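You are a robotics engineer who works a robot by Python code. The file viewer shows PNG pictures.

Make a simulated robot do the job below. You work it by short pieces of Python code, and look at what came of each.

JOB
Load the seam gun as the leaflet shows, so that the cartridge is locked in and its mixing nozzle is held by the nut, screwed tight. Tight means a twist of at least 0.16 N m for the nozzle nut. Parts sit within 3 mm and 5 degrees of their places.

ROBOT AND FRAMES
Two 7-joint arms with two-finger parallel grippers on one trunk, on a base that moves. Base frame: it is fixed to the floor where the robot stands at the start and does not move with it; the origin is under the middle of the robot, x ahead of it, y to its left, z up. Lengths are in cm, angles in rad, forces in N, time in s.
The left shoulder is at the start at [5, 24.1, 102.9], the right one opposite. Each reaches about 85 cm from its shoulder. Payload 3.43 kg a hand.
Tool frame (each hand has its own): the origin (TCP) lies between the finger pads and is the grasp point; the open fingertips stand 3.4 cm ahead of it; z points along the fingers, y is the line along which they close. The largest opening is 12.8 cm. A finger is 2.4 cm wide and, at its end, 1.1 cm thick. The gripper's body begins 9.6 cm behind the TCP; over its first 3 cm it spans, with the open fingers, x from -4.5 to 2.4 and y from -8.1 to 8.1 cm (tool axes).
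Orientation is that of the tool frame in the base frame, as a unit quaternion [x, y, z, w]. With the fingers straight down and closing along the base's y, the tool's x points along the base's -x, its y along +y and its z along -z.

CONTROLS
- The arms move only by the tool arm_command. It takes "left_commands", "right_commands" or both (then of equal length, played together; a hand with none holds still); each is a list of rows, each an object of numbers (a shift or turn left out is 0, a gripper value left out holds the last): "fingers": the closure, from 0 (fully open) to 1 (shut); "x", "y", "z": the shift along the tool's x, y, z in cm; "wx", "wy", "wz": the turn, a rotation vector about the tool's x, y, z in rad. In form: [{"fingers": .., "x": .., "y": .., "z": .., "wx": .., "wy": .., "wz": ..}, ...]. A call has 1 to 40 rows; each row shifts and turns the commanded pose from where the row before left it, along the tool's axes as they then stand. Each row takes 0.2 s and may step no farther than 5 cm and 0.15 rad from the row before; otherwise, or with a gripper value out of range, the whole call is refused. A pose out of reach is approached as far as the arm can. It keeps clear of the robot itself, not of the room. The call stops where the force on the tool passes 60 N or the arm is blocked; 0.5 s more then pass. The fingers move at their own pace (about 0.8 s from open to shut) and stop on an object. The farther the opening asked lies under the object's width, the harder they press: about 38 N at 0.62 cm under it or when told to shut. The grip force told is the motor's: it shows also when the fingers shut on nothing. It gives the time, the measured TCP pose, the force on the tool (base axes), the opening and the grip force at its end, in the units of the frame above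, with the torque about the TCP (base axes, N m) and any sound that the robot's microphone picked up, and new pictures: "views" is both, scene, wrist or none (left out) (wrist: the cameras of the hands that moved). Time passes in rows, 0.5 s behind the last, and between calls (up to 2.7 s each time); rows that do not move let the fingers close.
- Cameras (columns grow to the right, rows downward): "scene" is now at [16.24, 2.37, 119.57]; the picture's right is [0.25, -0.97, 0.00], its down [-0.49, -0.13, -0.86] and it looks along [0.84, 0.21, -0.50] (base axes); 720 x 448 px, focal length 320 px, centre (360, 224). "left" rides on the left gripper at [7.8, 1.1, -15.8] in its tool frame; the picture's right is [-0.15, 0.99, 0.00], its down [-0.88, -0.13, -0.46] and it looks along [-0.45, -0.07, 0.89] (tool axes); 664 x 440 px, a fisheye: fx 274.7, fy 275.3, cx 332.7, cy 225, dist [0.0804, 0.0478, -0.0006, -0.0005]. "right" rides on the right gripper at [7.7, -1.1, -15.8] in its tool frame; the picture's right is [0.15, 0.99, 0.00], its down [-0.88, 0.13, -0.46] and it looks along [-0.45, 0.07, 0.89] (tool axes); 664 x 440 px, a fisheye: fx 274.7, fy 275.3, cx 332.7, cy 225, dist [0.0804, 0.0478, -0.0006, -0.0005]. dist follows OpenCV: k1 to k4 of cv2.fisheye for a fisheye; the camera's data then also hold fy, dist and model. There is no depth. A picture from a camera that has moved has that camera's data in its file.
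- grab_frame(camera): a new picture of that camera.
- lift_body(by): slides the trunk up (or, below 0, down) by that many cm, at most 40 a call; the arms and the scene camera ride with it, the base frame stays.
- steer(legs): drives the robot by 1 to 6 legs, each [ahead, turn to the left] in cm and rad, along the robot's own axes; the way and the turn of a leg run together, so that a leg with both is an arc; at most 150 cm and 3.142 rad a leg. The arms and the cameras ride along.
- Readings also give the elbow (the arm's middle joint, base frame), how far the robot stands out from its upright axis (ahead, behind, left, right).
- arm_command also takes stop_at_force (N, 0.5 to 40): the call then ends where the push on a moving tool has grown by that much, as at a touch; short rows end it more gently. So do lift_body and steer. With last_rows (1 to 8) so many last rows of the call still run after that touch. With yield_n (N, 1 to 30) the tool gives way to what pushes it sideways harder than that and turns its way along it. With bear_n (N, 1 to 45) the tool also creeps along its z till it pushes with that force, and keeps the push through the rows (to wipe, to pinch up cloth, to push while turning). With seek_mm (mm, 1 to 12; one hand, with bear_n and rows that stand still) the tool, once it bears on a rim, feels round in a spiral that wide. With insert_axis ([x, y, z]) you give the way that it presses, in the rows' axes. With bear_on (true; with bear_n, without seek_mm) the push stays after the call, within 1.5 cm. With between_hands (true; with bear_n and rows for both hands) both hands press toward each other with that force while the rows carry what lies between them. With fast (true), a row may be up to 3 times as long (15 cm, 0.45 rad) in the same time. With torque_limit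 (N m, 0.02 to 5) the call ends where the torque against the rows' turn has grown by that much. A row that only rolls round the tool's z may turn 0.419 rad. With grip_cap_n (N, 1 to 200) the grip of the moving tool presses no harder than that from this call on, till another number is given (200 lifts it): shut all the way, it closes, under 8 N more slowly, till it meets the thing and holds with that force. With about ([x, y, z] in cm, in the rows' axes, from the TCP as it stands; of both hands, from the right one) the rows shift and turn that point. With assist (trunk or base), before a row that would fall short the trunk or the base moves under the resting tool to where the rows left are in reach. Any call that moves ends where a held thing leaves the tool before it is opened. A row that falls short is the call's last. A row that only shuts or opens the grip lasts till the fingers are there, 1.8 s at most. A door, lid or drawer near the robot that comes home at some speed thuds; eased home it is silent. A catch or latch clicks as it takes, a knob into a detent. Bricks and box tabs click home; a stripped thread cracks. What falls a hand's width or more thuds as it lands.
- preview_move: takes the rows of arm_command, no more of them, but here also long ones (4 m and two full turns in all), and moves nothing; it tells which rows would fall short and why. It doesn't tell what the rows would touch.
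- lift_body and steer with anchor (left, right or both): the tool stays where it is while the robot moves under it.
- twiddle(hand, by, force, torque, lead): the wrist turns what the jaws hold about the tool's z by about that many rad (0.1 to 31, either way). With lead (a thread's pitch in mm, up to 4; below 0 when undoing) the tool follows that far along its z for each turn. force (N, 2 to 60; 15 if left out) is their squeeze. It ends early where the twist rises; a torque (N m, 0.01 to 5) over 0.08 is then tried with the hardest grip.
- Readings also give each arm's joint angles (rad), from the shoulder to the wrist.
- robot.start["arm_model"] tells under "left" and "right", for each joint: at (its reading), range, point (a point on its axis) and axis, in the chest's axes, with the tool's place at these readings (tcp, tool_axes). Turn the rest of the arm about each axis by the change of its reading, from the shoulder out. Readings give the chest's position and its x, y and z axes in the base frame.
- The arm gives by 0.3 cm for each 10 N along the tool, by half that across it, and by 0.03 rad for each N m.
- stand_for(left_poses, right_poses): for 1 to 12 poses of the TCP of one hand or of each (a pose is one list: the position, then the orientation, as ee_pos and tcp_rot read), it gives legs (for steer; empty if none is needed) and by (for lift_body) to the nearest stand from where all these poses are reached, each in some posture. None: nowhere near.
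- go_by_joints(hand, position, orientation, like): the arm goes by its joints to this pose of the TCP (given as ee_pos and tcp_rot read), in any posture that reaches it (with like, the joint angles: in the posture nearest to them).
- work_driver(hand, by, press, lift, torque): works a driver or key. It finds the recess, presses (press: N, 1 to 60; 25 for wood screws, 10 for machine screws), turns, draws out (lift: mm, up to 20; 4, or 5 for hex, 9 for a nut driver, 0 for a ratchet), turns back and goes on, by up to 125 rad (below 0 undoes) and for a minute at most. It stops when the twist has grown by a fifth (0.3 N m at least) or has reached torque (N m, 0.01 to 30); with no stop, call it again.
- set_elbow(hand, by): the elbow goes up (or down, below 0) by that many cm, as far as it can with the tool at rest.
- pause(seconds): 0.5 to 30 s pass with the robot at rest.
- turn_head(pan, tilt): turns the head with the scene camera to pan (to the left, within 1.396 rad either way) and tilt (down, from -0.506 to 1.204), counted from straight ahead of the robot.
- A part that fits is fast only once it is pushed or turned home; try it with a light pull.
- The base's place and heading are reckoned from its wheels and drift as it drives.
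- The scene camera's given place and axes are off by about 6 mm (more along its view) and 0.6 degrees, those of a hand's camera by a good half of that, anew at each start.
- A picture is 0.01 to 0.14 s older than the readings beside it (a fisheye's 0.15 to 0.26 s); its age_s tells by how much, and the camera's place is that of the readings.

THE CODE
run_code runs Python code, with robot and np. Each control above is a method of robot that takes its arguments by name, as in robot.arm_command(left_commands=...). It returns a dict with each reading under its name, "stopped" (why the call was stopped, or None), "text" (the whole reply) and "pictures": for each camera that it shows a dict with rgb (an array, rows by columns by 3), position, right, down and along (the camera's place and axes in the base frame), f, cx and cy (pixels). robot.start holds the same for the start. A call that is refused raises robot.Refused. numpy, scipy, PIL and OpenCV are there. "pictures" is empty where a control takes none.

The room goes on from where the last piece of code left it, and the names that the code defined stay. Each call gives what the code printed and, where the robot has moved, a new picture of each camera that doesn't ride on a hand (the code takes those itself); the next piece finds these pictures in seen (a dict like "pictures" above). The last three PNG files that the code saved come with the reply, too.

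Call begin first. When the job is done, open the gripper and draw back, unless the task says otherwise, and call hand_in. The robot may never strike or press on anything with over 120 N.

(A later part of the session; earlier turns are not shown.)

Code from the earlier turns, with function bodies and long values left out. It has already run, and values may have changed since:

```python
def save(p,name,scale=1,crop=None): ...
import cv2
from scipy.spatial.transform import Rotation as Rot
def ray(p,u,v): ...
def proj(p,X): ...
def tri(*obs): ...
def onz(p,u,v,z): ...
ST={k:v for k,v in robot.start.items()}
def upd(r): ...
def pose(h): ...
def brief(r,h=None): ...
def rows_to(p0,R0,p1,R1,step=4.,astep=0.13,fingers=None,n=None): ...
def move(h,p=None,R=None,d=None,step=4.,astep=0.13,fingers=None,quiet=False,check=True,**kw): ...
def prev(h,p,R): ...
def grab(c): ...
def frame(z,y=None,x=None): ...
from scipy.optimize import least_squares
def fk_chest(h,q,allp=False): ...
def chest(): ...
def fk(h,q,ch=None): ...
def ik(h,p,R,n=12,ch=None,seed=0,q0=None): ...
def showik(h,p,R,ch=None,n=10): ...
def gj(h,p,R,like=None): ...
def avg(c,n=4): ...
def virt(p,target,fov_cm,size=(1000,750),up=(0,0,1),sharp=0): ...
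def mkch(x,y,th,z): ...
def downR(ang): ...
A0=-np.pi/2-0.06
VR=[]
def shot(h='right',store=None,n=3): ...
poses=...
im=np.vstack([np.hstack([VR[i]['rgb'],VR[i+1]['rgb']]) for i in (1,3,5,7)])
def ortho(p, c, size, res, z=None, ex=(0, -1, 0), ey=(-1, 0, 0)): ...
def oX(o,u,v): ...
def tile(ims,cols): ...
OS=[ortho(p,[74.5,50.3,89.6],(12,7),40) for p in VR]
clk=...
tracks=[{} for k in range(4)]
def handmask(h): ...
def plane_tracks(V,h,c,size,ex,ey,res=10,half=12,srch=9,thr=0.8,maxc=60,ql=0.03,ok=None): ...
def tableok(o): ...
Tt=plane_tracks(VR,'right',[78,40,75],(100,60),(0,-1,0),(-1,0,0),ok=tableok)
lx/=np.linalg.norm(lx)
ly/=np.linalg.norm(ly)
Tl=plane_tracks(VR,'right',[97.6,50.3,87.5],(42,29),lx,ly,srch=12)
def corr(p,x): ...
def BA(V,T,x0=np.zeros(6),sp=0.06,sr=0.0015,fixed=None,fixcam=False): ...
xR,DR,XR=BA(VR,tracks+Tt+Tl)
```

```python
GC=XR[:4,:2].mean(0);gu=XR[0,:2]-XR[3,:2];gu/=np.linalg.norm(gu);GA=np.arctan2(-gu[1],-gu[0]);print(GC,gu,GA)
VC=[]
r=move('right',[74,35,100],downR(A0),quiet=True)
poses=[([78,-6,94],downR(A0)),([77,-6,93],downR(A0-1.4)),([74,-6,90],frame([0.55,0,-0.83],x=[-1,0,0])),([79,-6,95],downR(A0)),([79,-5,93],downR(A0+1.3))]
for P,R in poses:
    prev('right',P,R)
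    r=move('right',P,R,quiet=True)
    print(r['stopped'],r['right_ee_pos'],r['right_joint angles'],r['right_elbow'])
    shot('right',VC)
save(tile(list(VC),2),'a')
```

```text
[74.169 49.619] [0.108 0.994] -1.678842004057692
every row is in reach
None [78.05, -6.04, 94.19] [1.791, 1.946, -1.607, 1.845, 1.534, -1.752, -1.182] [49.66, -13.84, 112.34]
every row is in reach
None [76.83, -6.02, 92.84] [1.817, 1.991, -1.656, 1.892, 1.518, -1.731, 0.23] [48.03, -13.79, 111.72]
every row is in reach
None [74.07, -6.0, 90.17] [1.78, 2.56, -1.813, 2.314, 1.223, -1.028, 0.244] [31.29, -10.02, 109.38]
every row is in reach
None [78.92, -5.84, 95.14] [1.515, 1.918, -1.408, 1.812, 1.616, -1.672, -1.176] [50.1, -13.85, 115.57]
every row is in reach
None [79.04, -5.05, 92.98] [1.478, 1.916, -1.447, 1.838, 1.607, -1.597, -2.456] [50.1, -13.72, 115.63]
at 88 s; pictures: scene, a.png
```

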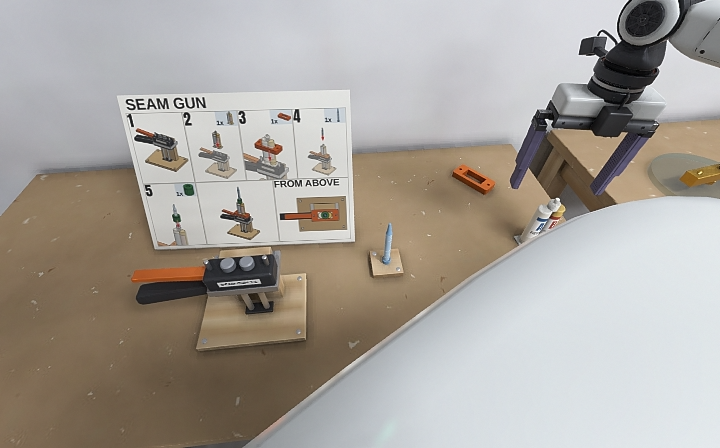

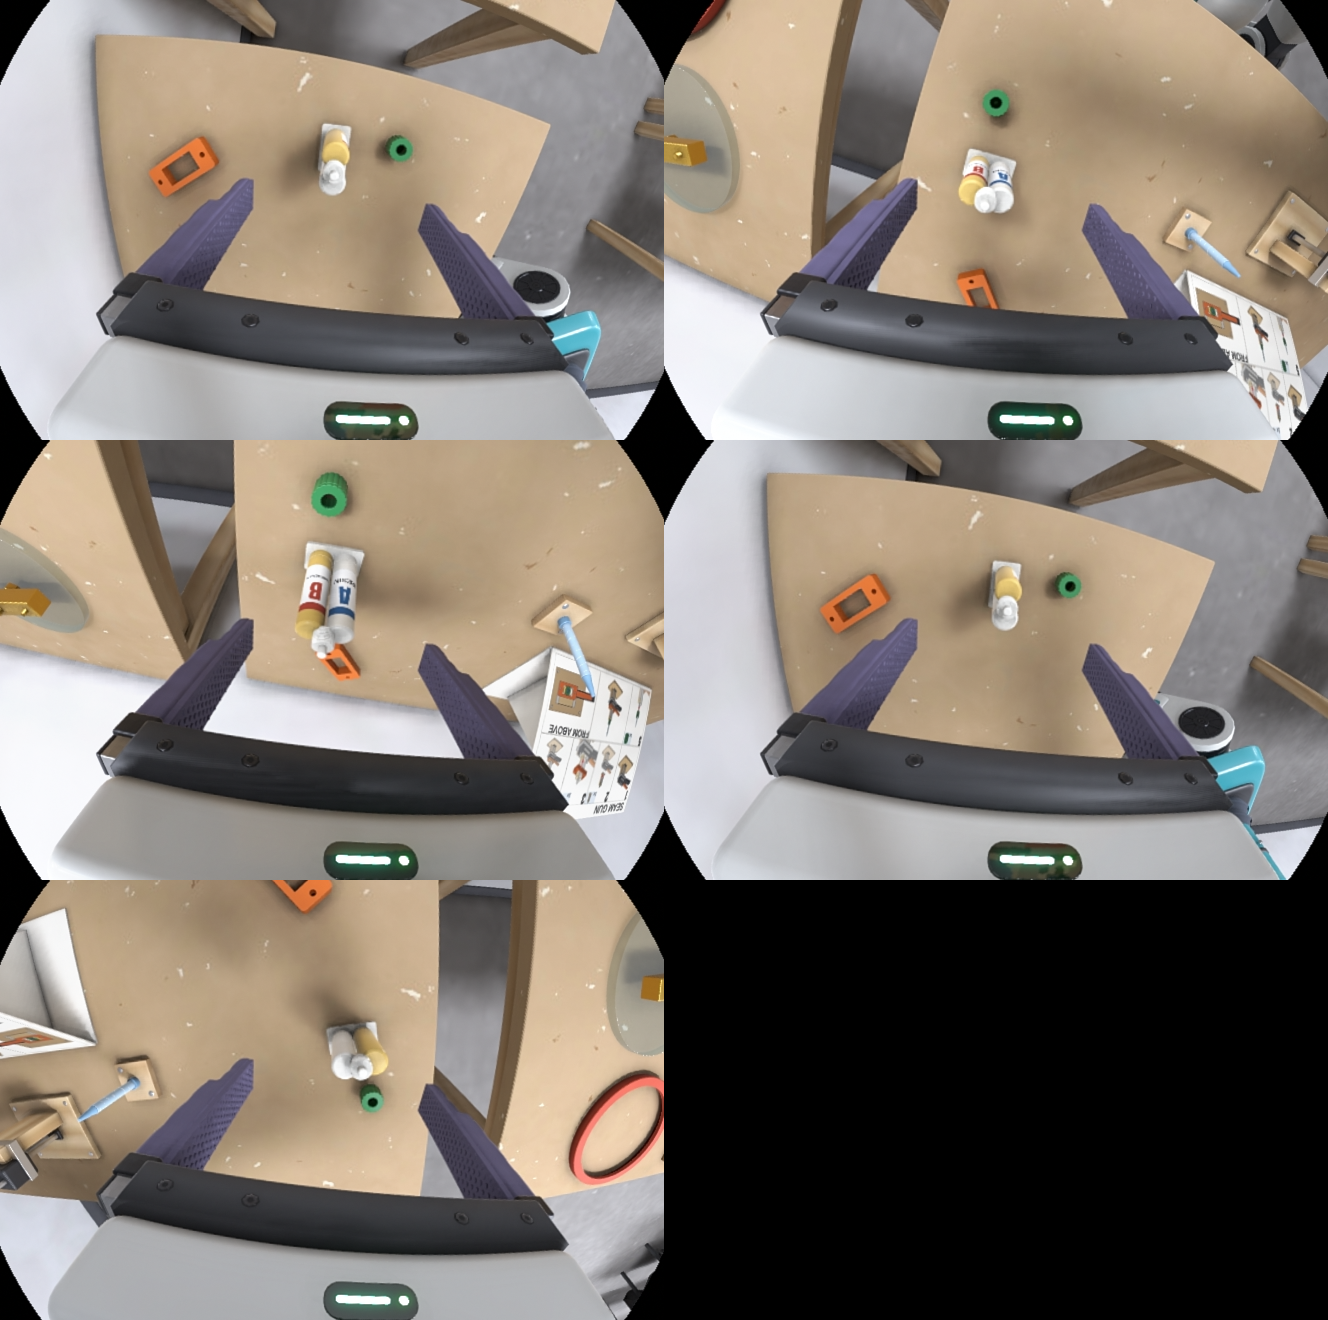

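```python
Tc=plane_tracks([corr(p,xR) for p in VC],'right',[80,0,74.05],(50,60),(0,-1,0),(-1,0,0),ok=tableok)
print(len(Tc))
x_,DC,XC=BA(VC,Tc,x0=xR,fixcam=True);print(np.sort(XC[:,2]));print(DC[:,:3])
VCc=[corr(corr(p,xR),d) for p,d in zip(VC,DC)]
VRc=[corr(corr(p,xR),d) for p,d in zip(VR,DR)]
tip,e=tri((VCc[0],333,177),(VCc[1],986-664,204),(VCc[2],322,649-440),(VCc[4],361,1071-880));print(tip,e)
O1=[ortho(p,[tip[0],tip[1],74.35],(9,9),50) for p in VCc]
save(tile(O1,3),'a')
O2=[ortho(p,[tip[0],tip[1],tip[2]],(9,9),50) for p in VCc]
save(tile(O2,3),'b')
o3=ortho(VCc[2],[tip[0],tip[1],81],(10,15),60,ex=(0,-1,0),ey=(0,0,-1));save(o3,'c')
```

```text
26
median px 0.04477108534706531 x [-0.36  -0.268  0.183] [ 0.004 -0.157 -0.016] sd [0. 0. 0.] [0.001 0.001 0.001]
[73.801 73.88  73.924 73.931 73.932 73.934 73.935 73.939 73.946 73.947
 73.948 73.959 73.962 73.965 73.97  73.973 73.986 73.994 74.019 74.022
 74.032 74.039 74.04  74.063 74.092 74.197]
[[-0.086 -0.04   0.066]
 [-0.077 -0.01  -0.019]
 [-0.003  0.018 -0.068]
 [ 0.006  0.049  0.019]
 [-0.017  0.01   0.001]]
[78.573 -7.015 86.239] [0.16, 0.03, 0.13, 0.08]
at 88 s; pictures: a.png, b.png, c.png
```

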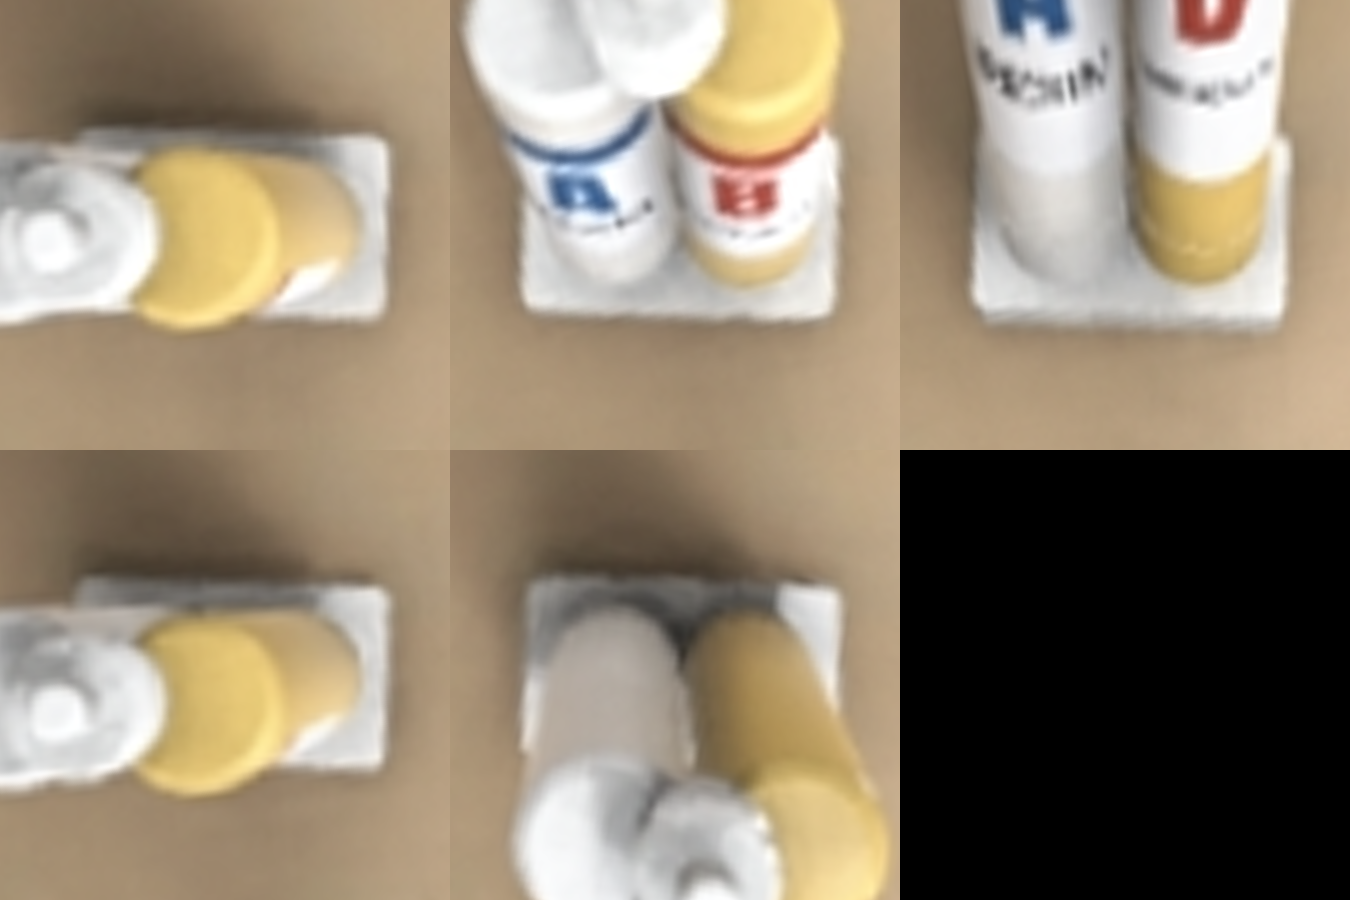

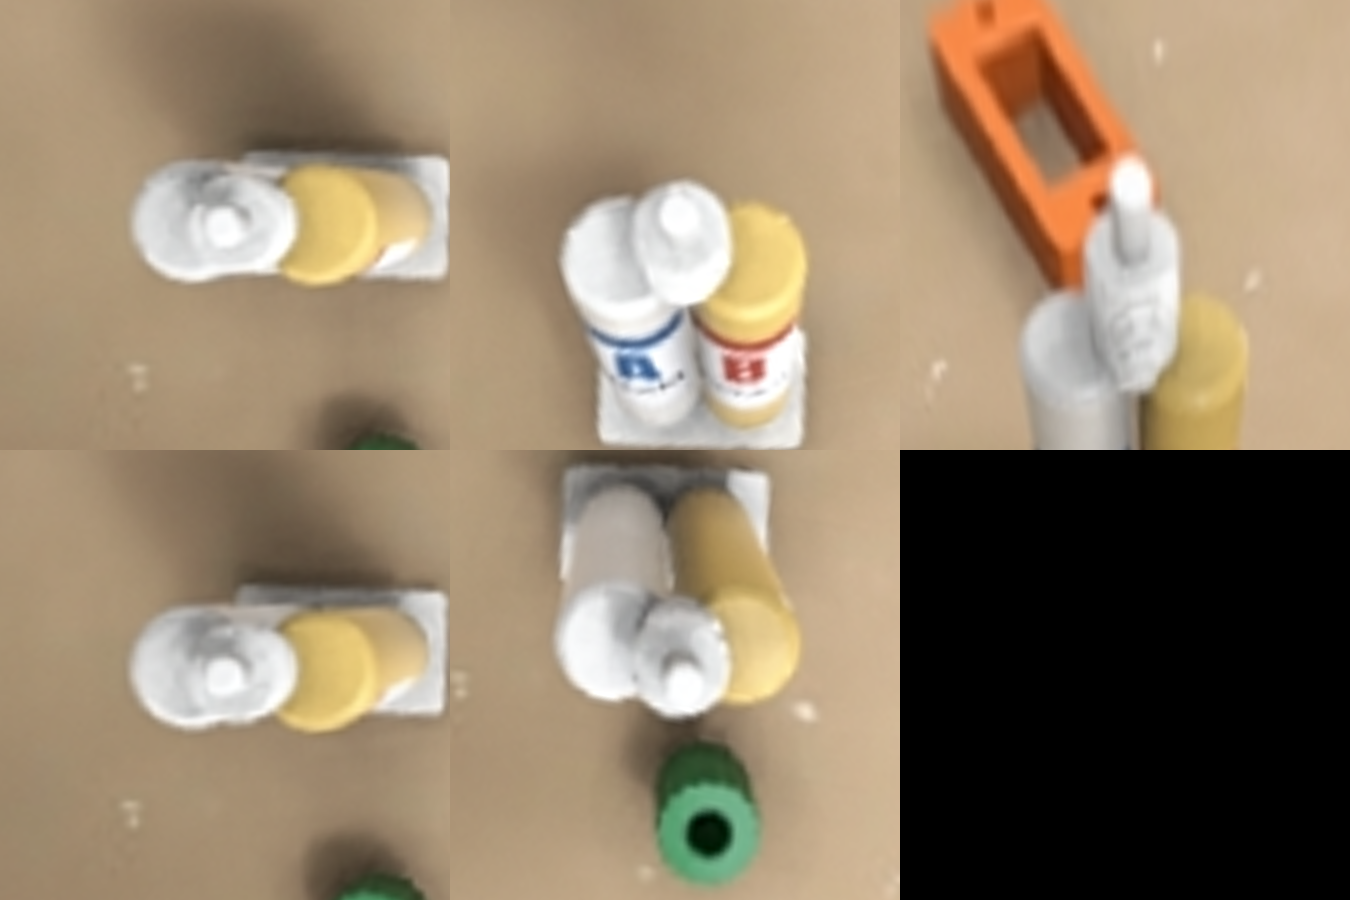

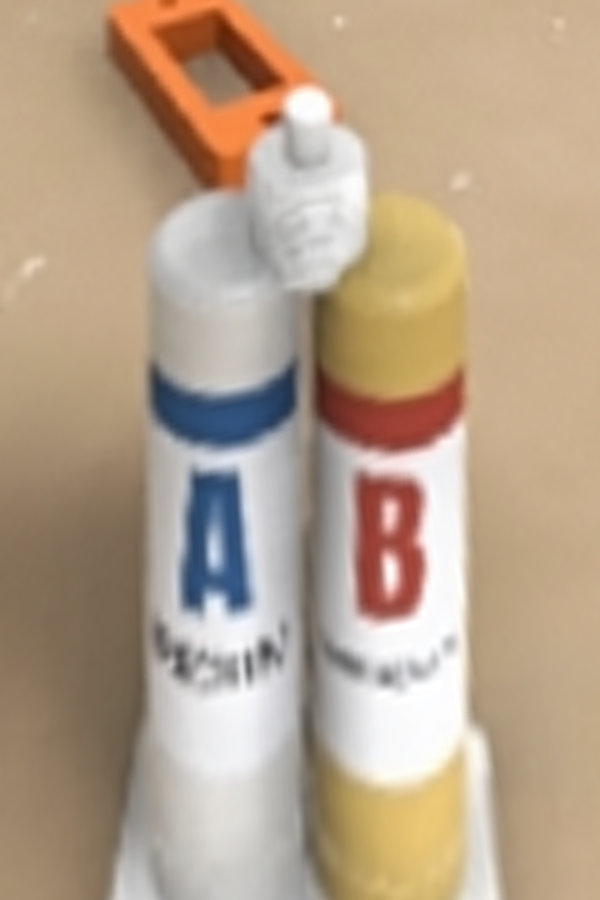

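```python
pts=[(225,228),(231,214),(231,182),(224,226),(235,234)]
ctip,e=tri(*[(VCc[i],*proj(VCc[i],oX(O2[i],*pts[i]))) for i in range(5)]);print(ctip,e)
pts=[(320,224),(750-450,259),(1196-900,352),(317,671-450),(745-450,648-450)]
print('B top',tri(*[(VCc[i],*proj(VCc[i],oX(O2[i],*pts[i]))) for i in range(5)]))
def circ(c,r,z,n=40): a=np.linspace(0,2*np.pi,n);return np.c_[c[0]+r*np.cos(a),c[1]+r*np.sin(a),np.full(n,z)]
def rect(c,ang,l,w,z):
    u=np.array([np.cos(ang),np.sin(ang)]);v=np.array([-u[1],u[0]]);c=np.array(c[:2])
    P=[c+a*u*l/2+b*v*w/2 for a,b in[(1,1),(1,-1),(-1,-1),(-1,1),(1,1)]];return np.c_[P,np.full(5,z)]
def over(p,target,fov,lines,size=(600,600),up=(0,0,1),sharp=0.5):
    v=virt(p,target,fov,size,up,sharp);im=v['rgb'].copy()
    for L in lines:
        col=(255,0,255)
        if isinstance(L,tuple): L,col=L
        uv=np.atleast_2d(proj(v,L))
        if len(uv)==1: cv2.drawMarker(im,tuple(int(round(a)) for a in uv[0]),col,cv2.MARKER_CROSS,9,1)
        else: cv2.polylines(im,[(uv*16).round().astype(np.int32)],False,col,1,cv2.LINE_AA,4)
    v['rgb']=im;return v
def cartmodel(c,ang,z0):
    u=np.array([np.cos(ang),np.sin(ang)]);c=np.array(c[:2])
    return [rect(c,ang,6.2,3.6,z0+.3),circ(c+1.35*u,1.25,z0+10.3),circ(c-1.35*u,1.25,z0+10.3),circ(c+1.35*u,1.25,z0+.3),circ(c-1.35*u,1.25,z0+.3),circ(c,1.0,z0+11.9),circ(c,.38,z0+13.0)]
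CC=np.array([78.6,-7.15]);CA=-np.pi/2-0.026
save(tile([over(p,[*CC,80.5],13,cartmodel(CC,CA,74.0),up=-p['down']) for p in (VCc[0],VCc[1],VCc[2],VCc[4])],2),'a')
```

```text
[78.569 -7.164 86.766] [0.04, 0.0, 0.01, 0.03, 0.04]
B top (array([78.536, -8.543, 84.46 ]), [0.02, 0.05, 0.06, 0.05, 0.07])
at 88 s; pictures: a.png
```

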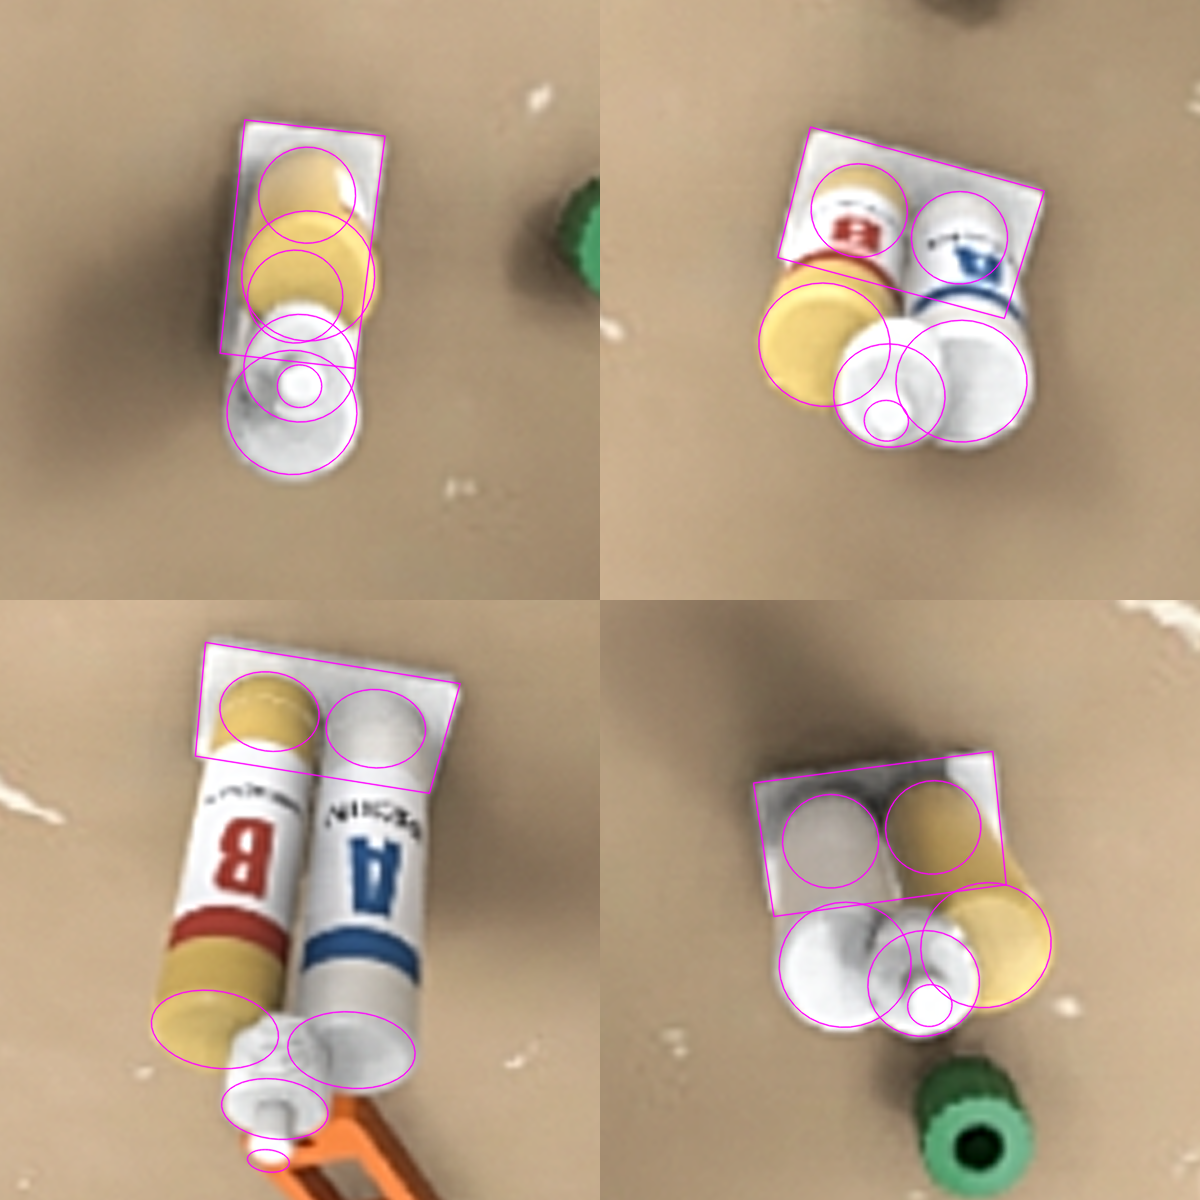

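```python
CC=np.array([78.57,-7.16])
Ro=frame([0.80,-0.55,-0.12],x=[0,0,1]);Po=np.array([61.5,58.5,90.])
o=showik('left',Po,Ro,n=14);print(ST['left_joint angles'],ST['left_ee_pos'])
prev('left',Po+[-3,6,8],Ro)
```

```text
left margin 0.26 [-0.2   0.84 -0.42  2.25 -1.46  0.33 -1.07] elbow [13. 80. 93.]
   left margin 0.26 [ 0.57  1.18 -1.37  2.25 -1.79 -0.22 -0.52] elbow [ 20.  89. 103.]
   left margin 0.26 [-0.02  1.02 -0.68  2.25 -1.1   0.12 -1.34] elbow [15. 84. 97.]
   left margin 0.26 [-0.12  0.93 -0.54  2.25  1.78 -0.23  2.01] elbow [14. 82. 95.]
[1.775, 1.567, -1.147, 2.058, 1.71, -1.801, -2.62] [46.43, 90.82, 109.84]
left hand would fall short: row 7, 8, 9, 10, 11, 12 (row 7: joint 4, 7 at its end (1 is at the shoulder); short by 2.2 cm and 0.105 rad; another posture of the arm reaches the last pose; with assist the robot looks for a place from which the rows are in reach)
at 88 s; pictures: scene
```

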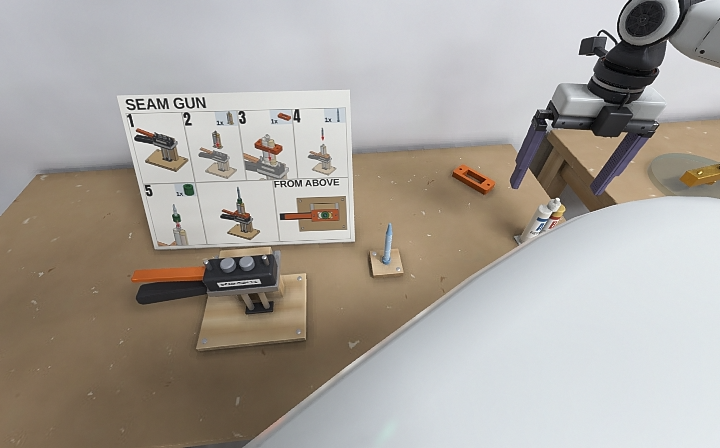

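```python
r=gj('left',[59,68,98],Ro,[0.57,1.18,-1.2,2.2,-1.0,-0.2,-1.3])
VL=[];shot('left',VL)
prev('left',Po,Ro)
r=move('left',Po,Ro,step=2.5)
p=shot('left',VL);save(p,'a',2)
```

```text
left pos [58.94, 68.0, 98.04] q [0.715, -0.224, 0.632, 0.197] F [-0.7, 0.0, 0.7] M [-0.02, -0.04, 0.01] w 12.8 g 0.1
 t 92.6 {}
[0.798, 1.62, -1.223, 2.349, 0.354, 0.323, -2.267] [12.49, 89.34, 110.92]
every row is in reach
left pos [61.62, 58.55, 89.92] q [0.716, -0.22, 0.633, 0.195] F [-0.6, 0.2, -1.5] M [-0.01, 0.01, 0.04] w 12.8 g 0.0
 t 94.9 {"left joints allow a turn about the tool's z of": [3.491, -6.283]}
at 95 s; pictures: scene, a.png
```

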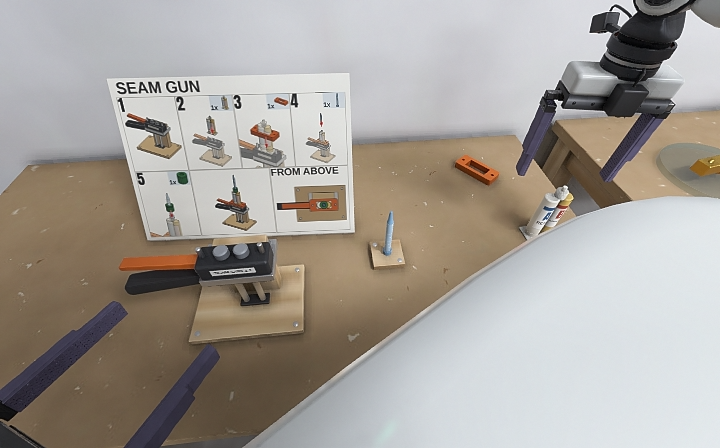

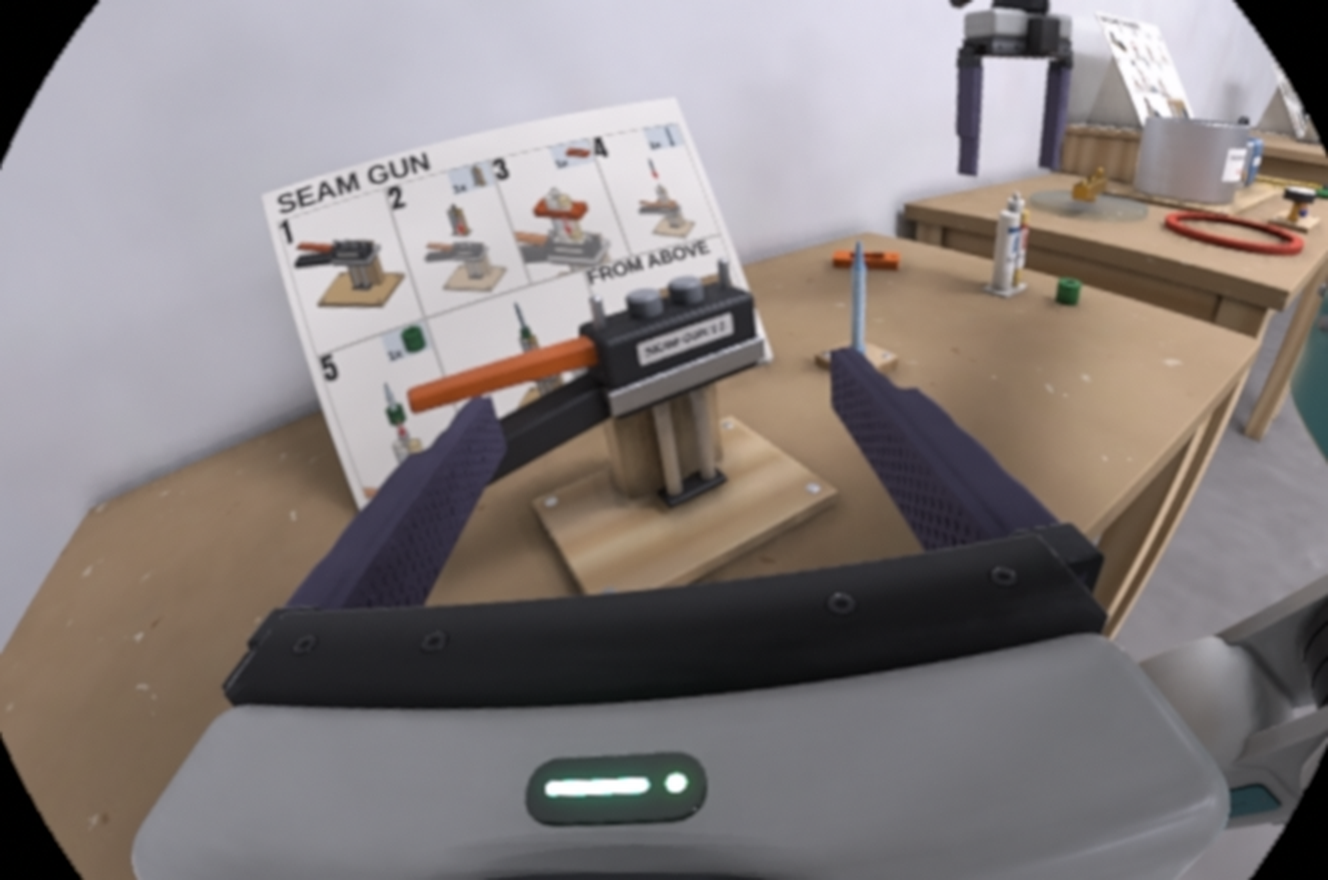

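```python
XL=XR[4+len(Tt):];XT=XR[4:4+len(Tt)]
cL=np.median(XL,0);good=np.ones(len(XL),bool)
for it in range(4):
    cL=XL[good].mean(0);nL=np.linalg.svd(XL[good]-cL)[2][2];dd=(XL-cL)@nL;good=np.abs(dd)<max(0.15,2*np.std(dd[good]))
print(nL,good.sum(),np.std(dd[good]))
lx2=lx-nL*(lx@nL);lx2/=np.linalg.norm(lx2);ly2=np.cross(nL,lx2);ly2*=np.sign(ly2@ly)
def dog(im):
    g=cv2.cvtColor(im,cv2.COLOR_RGB2GRAY).astype(np.float32);return cv2.GaussianBlur(g,(0,0),1.3)-cv2.GaussianBlur(g,(0,0),6)
def match_known(p,h=None,srch=14,thr=0.75):
    hm=handmask(h) if h else None;out=[]
    for X,t,ex,ey in [(X,t,lx2,ly2) for X,t,g in zip(XL,Tl,good) if g]+[(X,t,(0,-1,0),(-1,0,0)) for X,t in zip(XT,Tt) if abs(X[2]-74.05)<.2]:
        uv=proj(p,X)
        if not(5<uv[0]<p['rgb'].shape[1]-5 and 5<uv[1]<p['rgb'].shape[0]-5): continue
        if hm is not None and not hm[int(uv[1]),int(uv[0])]: continue
        i=min(t,key=lambda i:np.linalg.norm(VRc[i]['position']-X))
        a=dog(ortho(VRc[i],X,(6,6),10,ex=ex,ey=ey)['rgb'])[16:45,16:45];ob=ortho(p,X,(8,8),10,ex=ex,ey=ey);b=dog(ob['rgb'])[26-srch:55+srch,26-srch:55+srch]
        s=cv2.matchTemplate(b,a,cv2.TM_CCOEFF_NORMED);y,x=np.unravel_index(s.argmax(),s.shape)
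        if s[y,x]<thr or x in(0,2*srch) or y in(0,2*srch): continue
        dx=0.5*(s[y,x-1]-s[y,x+1])/(s[y,x-1]-2*s[y,x]+s[y,x+1]);dy=0.5*(s[y-1,x]-s[y+1,x])/(s[y-1,x]-2*s[y,x]+s[y+1,x])
        out.append((X,proj(p,oX(ob,40+x-srch+dx,40+y-srch+dy))))
    return out
def pnp(p,M,sp=.3,sr=.006,w=None):
    X=np.array([m[0] for m in M]);U=np.array([m[1] for m in M]);w=np.ones(len(M)) if w is None else np.array(w)
    s=least_squares(lambda x:np.r_[((proj(corr(p,x),X)-U)/.35*w[:,None]).ravel(),x/np.array([sp]*3+[sr]*3)],np.zeros(6),loss='soft_l1',x_scale=[.1]*3+[.002]*3)
    print(len(M),'pts med',np.median(np.abs(s.fun[:-6]))*.35,s.x[:3],np.degrees(s.x[3:]));return s.x
ML=match_known(VL[1],'left');xL=pnp(VL[1],ML);xL0=pnp(VL[0],match_known(VL[0],'left'))
def gunmodel(zt=89.0):
    return [circ(XR[0],.3,90.75),circ(XR[3],.3,90.75),circ(XR[0],.3,zt),circ(XR[3],.3,zt),circ(XR[1],1.03,90.13),circ(XR[2],1.03,90.13),circ(XR[1],1.03,zt),circ(XR[2],1.03,zt),rect(GC,GA,9.8,3.8,zt)]
pl=corr(VL[1],xL)
save(np.vstack([over(pl,[*GC,89],13,gunmodel(),(1200,600))['rgb'],np.hstack([over(VRc[i],[*GC,89],12,gunmodel())['rgb'] for i in(7,8)])]),'a')
```

```text
[ 0.855 -0.143 -0.498] 97 0.021923350988357817
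73 pts med 0.08515479781698332 [ 0.202  0.174 -0.119] [-0.158 -0.156 -0.388]
76 pts med 0.09456409477343897 [ 0.309  0.211 -0.33 ] [ 0.011 -0.267 -0.323]
at 95 s; pictures: a.png
```

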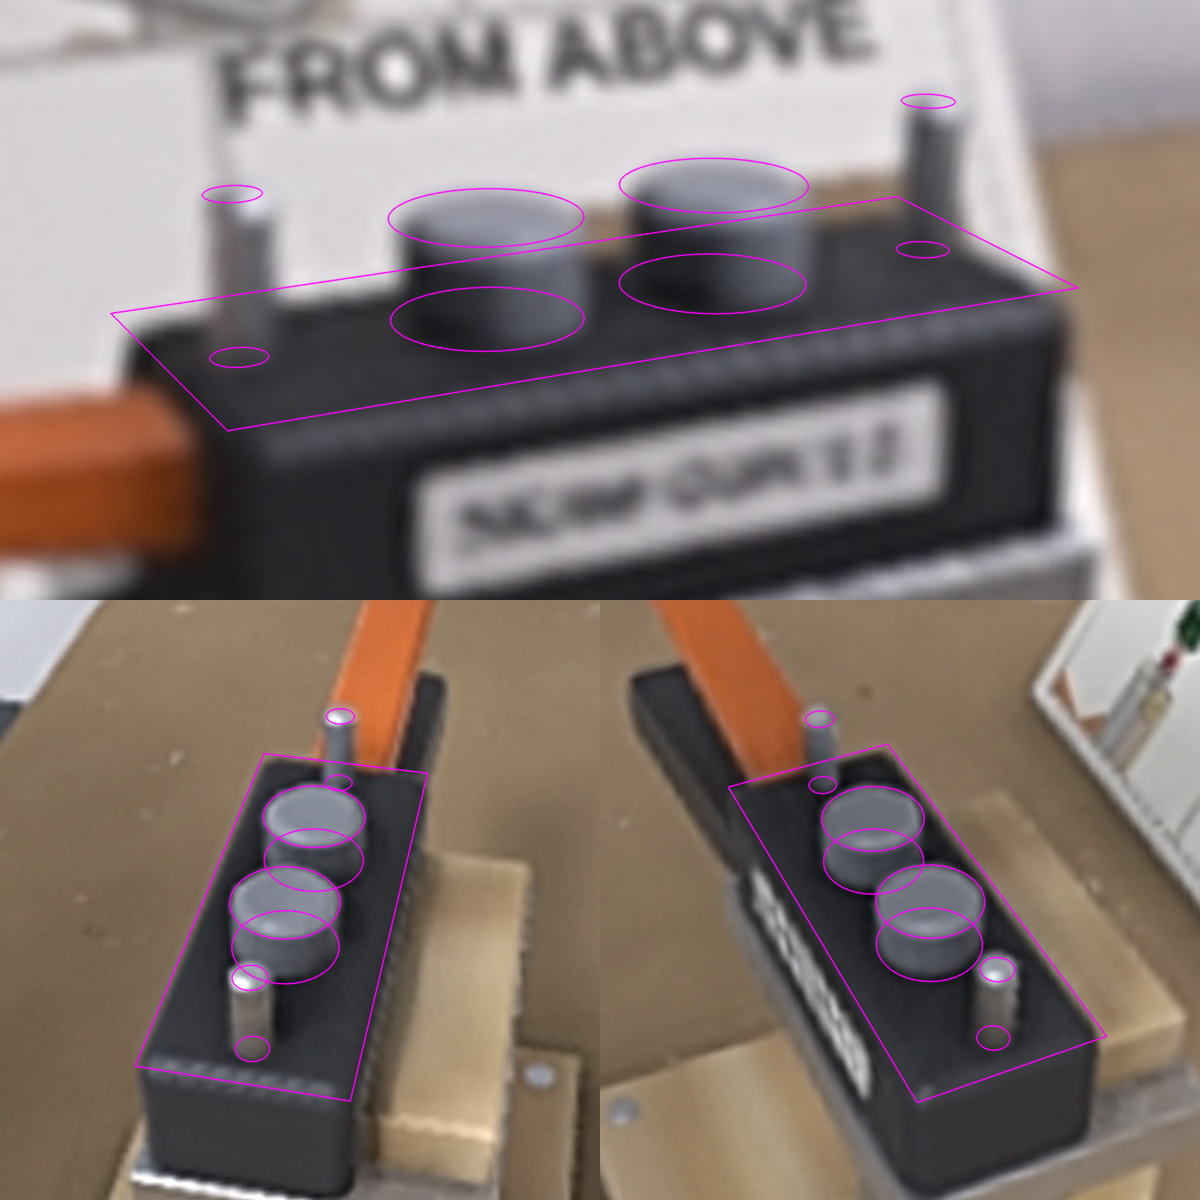

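```python
v=virt(pl,[*GC,89],13,(1200,600))
def back(p,v,u_,v_): o,d=ray(v,u_,v_);return proj(p,o+30*d)
MG=[(XR[1],back(pl,v,494,223)),(XR[2],back(pl,v,717,190))]
xL=pnp(VL[1],ML+MG,w=[1]*len(ML)+[6,6]);PL=corr(VL[1],xL);print(proj(PL,XR[1:3]),[m[1] for m in MG])
def goto(h,p,R,tol=0.1,**kw):
    r=move(h,p,R,quiet=True,**kw)
    for i in range(2):
        p0,R0=pose(h)
        if r['stopped'] or (np.linalg.norm(p0-p)<tol and (R0.inv()*R).magnitude()<0.005): break
        r=move(h,p,R,quiet=True,n_=None) if False else move(h,p,R,quiet=True)
    brief(r,h);return r
print(ST['chest position'])
r=goto('right',np.array([*CC,92.]),downR(CA),fingers=0.5)
r=goto('right',np.array([*CC,82.5]),downR(CA),step=2,stop_at_force=5)
p=shot('right');pc=corr(p,xR)
save(np.hstack([over(pc,[*CC,82],16,cartmodel(CC,CA,74.0),(700,700),up=-pc['down'])['rgb'],over(pc,[*CC,82],40,[],(700,700),up=-pc['down'])['rgb']]),'a')
```

```text
75 pts med 0.09937431019965005 [ 0.062  0.053 -0.154] [-0.287 -0.014 -0.373]
[[320.756 146.85 ]
 [341.633 140.612]] [array([321.07 , 146.891]), array([341.524, 140.588])]
[30.63, 36.61, 111.67]
right pos [78.53, -7.14, 91.95] q [-0.696, 0.718, 0.0, 0.001] F [0.2, 0.2, -0.1] M [0.01, 0.01, 0.02] w 6.35 g 0.0
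 t 98.7 {"right joints allow a turn about the tool's z of": [4.363, -1.745]}
right pos [78.53, -7.04, 82.62] q [-0.699, 0.715, -0.001, 0.001] F [0.3, 0.7, -0.2] M [0.01, 0.01, -0.02] w 6.35 g 0.1
 t 104.1 {"right joints allow a turn about the tool's z of": [4.189, -1.745]}
at 105 s; pictures: scene, a.png
```

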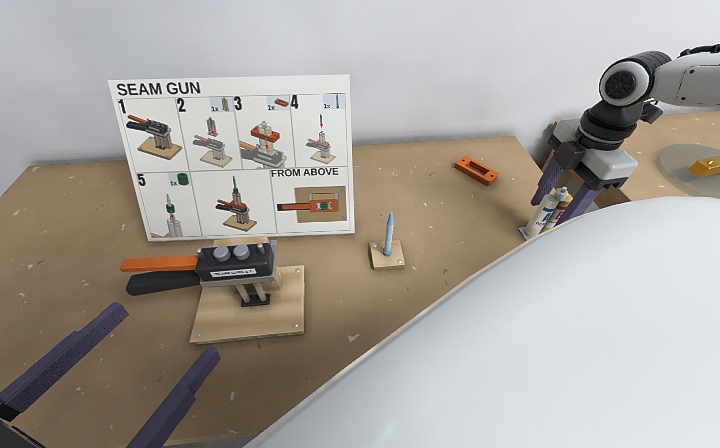

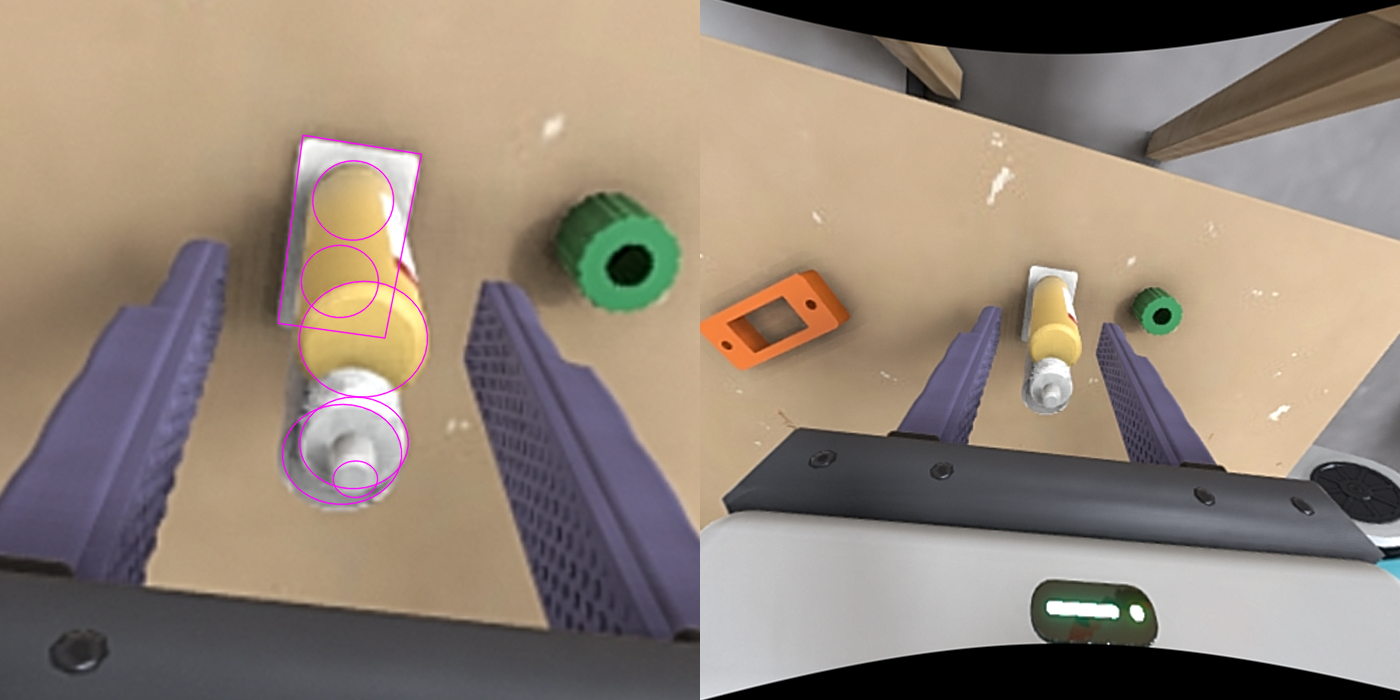

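```python
def grip(h,f,cap=None,n=1):
    kw={} if cap is None else dict(grip_cap_n=cap)
    r=upd(robot.arm_command(**{h+'_commands':[{'fingers':f}]*n},**kw));brief(r,h);return r
r=grip('right',0.72)
r=grip('right',1.0,30,n=3)
pg=shot('right');Pg,Rg_=pose('right');print(Pg)
r=move('right',d=[0,0,4],step=1.5)
p=shot('right');pc=corr(p,xR);P1,R1_=pose('right')
def totool(L,P,R): return [R.inv().apply(l-P) for l in L]
def toworld(L,P,R): return [R.apply(l)+P for l in L]
def cartmodel(c,ang,z0):
    u=np.array([np.cos(ang),np.sin(ang)]);c=np.array(c[:2])
    return [rect(c,ang,6.2,3.6,z0+.3),circ(c+1.35*u,1.25,z0+10.4),circ(c-1.35*u,1.25,z0+10.4),circ(c+1.35*u,1.25,z0+.3),circ(c-1.35*u,1.25,z0+.3),circ(c,1.0,z0+11.9),circ(c,.38,z0+12.8)]
CT=totool(cartmodel(CC,CA,74.0),Pg,Rg_)
pgc=corr(pg,xR)
save(np.hstack([over(pgc,Pg,12,toworld(CT,Pg,Rg_),(700,900),up=-pgc['down'])['rgb'],over(pc,P1,12,toworld(CT,P1,R1_),(700,900),up=-pc['down'])['rgb']]),'a')
```

```text
right pos [78.53, -7.04, 82.62] q [-0.699, 0.715, -0.001, 0.0] F [0.3, -1.1, -0.7] M [0.0, 0.04, -0.01] w 3.57 g 0.1
 t 105.4 {"right joints allow a turn about the tool's z of": [4.189, -1.745]}
right pos [78.52, -7.04, 82.62] q [-0.699, 0.715, -0.001, 0.0] F [-0.1, -0.1, 0.6] M [0.0, 0.03, -0.02] w 2.48 g 30.0
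 t 106.6 {"right joints allow a turn about the tool's z of": [4.189, -1.745]}
[78.52 -7.04 82.62]
right pos [78.55, -7.1, 86.52] q [-0.699, 0.715, -0.001, 0.0] F [0.3, -0.5, -0.5] M [0.04, 0.0, 0.04] w 2.48 g 30.0
 t 108.2 {"right joints allow a turn about the tool's z of": [4.189, -1.745]}
at 109 s; pictures: scene, a.png
```

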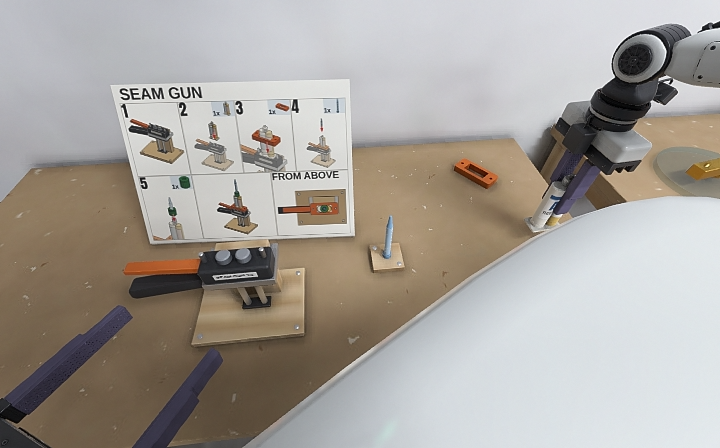

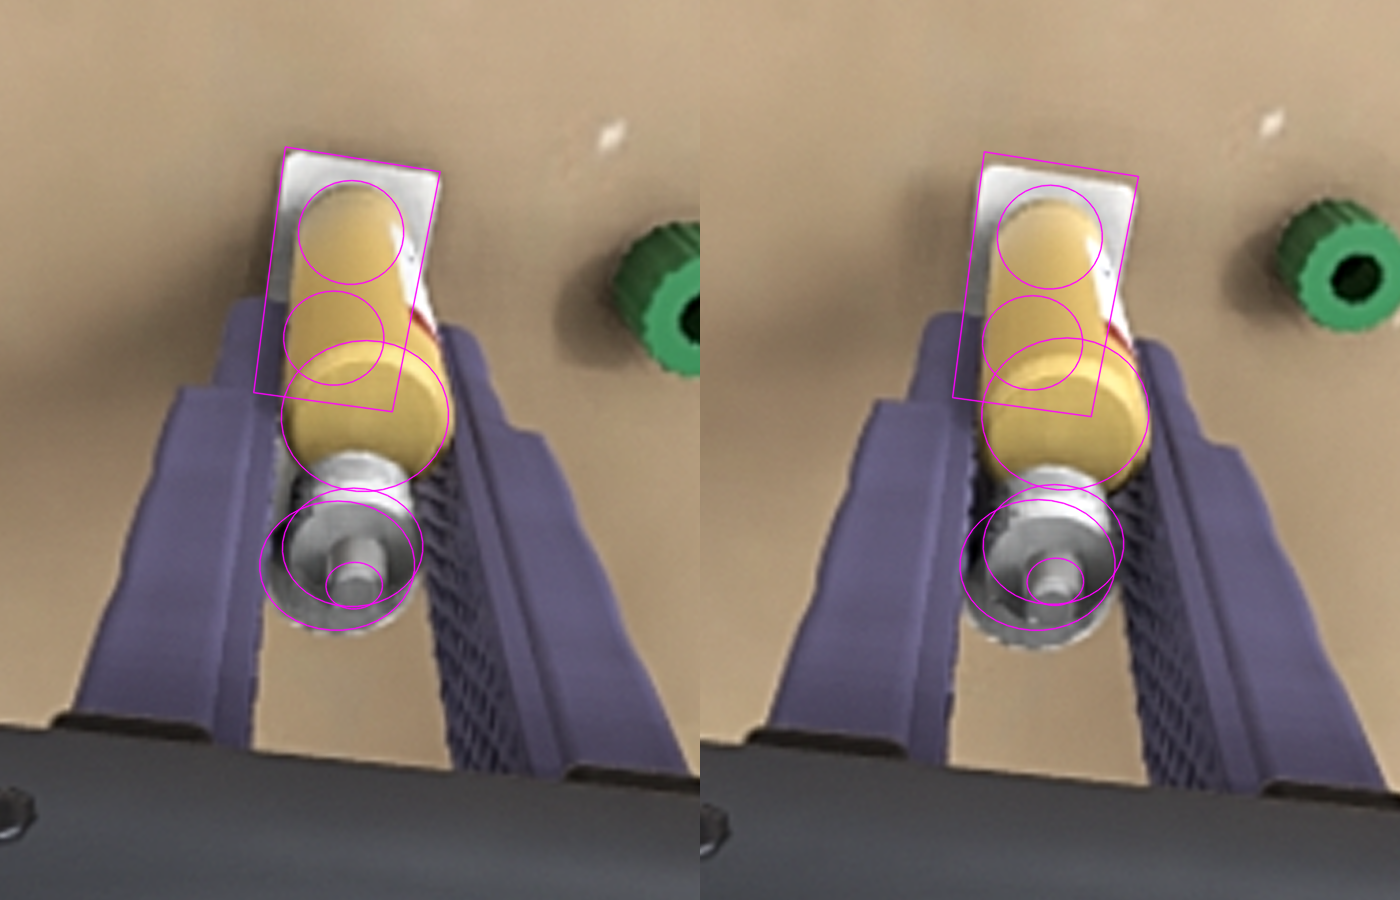

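```python
def camintool(p):
    R=Rot.from_quat(p['q']);return R.inv().apply(p['position']-p['tcp']),R.inv().apply(p['along'])
for q in VR+VC+[pg,p]: print(*camintool(q),q['age_s'])
print(np.abs(pg['rgb'].astype(int)-p['rgb'])[150:290,280:400].mean())
for i in range(3):
    r=upd(robot.pause(seconds=0.5));print(r['right_ee_pos'],r['right_tcp_rot'],r['chest position'],grab('right')['position'])
save(np.hstack([pg['rgb'][100:300,260:420],p['rgb'][100:300,260:420]]),'a',4)
```

```text
[  7.793  -1.245 -15.768] [-0.452  0.066  0.89 ] 0.205
[  7.763  -1.284 -15.742] [-0.452  0.066  0.889] 0.186
[  7.71   -1.381 -15.84 ] [-0.451  0.066  0.89 ] 0.196
[  7.721  -1.216 -15.953] [-0.45   0.069  0.89 ] 0.203
[  7.741  -1.255 -15.854] [-0.451  0.068  0.89 ] 0.178
[  7.859  -1.09  -15.915] [-0.451  0.064  0.89 ] 0.188
[  7.721  -1.066 -15.915] [-0.449  0.064  0.891] 0.194
[  7.72   -1.182 -15.811] [-0.45   0.067  0.891] 0.203
[  7.746  -1.316 -15.899] [-0.451  0.065  0.89 ] 0.176
[  7.79   -1.116 -15.974] [-0.45   0.067  0.89 ] 0.207
[  7.673  -1.036 -15.991] [-0.45   0.067  0.89 ] 0.199
[  7.735  -1.104 -15.726] [-0.45   0.066  0.891] 0.181
[  7.837  -1.242 -15.84 ] [-0.449  0.068  0.891] 0.181
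[  7.839  -1.084 -15.858] [-0.452  0.067  0.889] 0.19
[  7.857  -1.21  -15.767] [-0.451  0.067  0.89 ] 0.205
[  7.637  -1.235 -15.898] [-0.451  0.067  0.89 ] 0.183
8.296686507936508
[78.55, -7.09, 86.48] [-0.699, 0.715, -0.001, 0.0] [30.69, 36.73, 112.74] [ 79.6  -14.72 102.39]
[78.55, -7.09, 86.49] [-0.699, 0.715, -0.001, 0.0] [30.69, 36.73, 112.74] [ 79.6  -14.72 102.39]
[78.55, -7.09, 86.49] [-0.699, 0.715, -0.001, 0.0] [30.69, 36.73, 112.74] [ 79.6  -14.72 102.39]
at 110 s; pictures: scene, a.png
```

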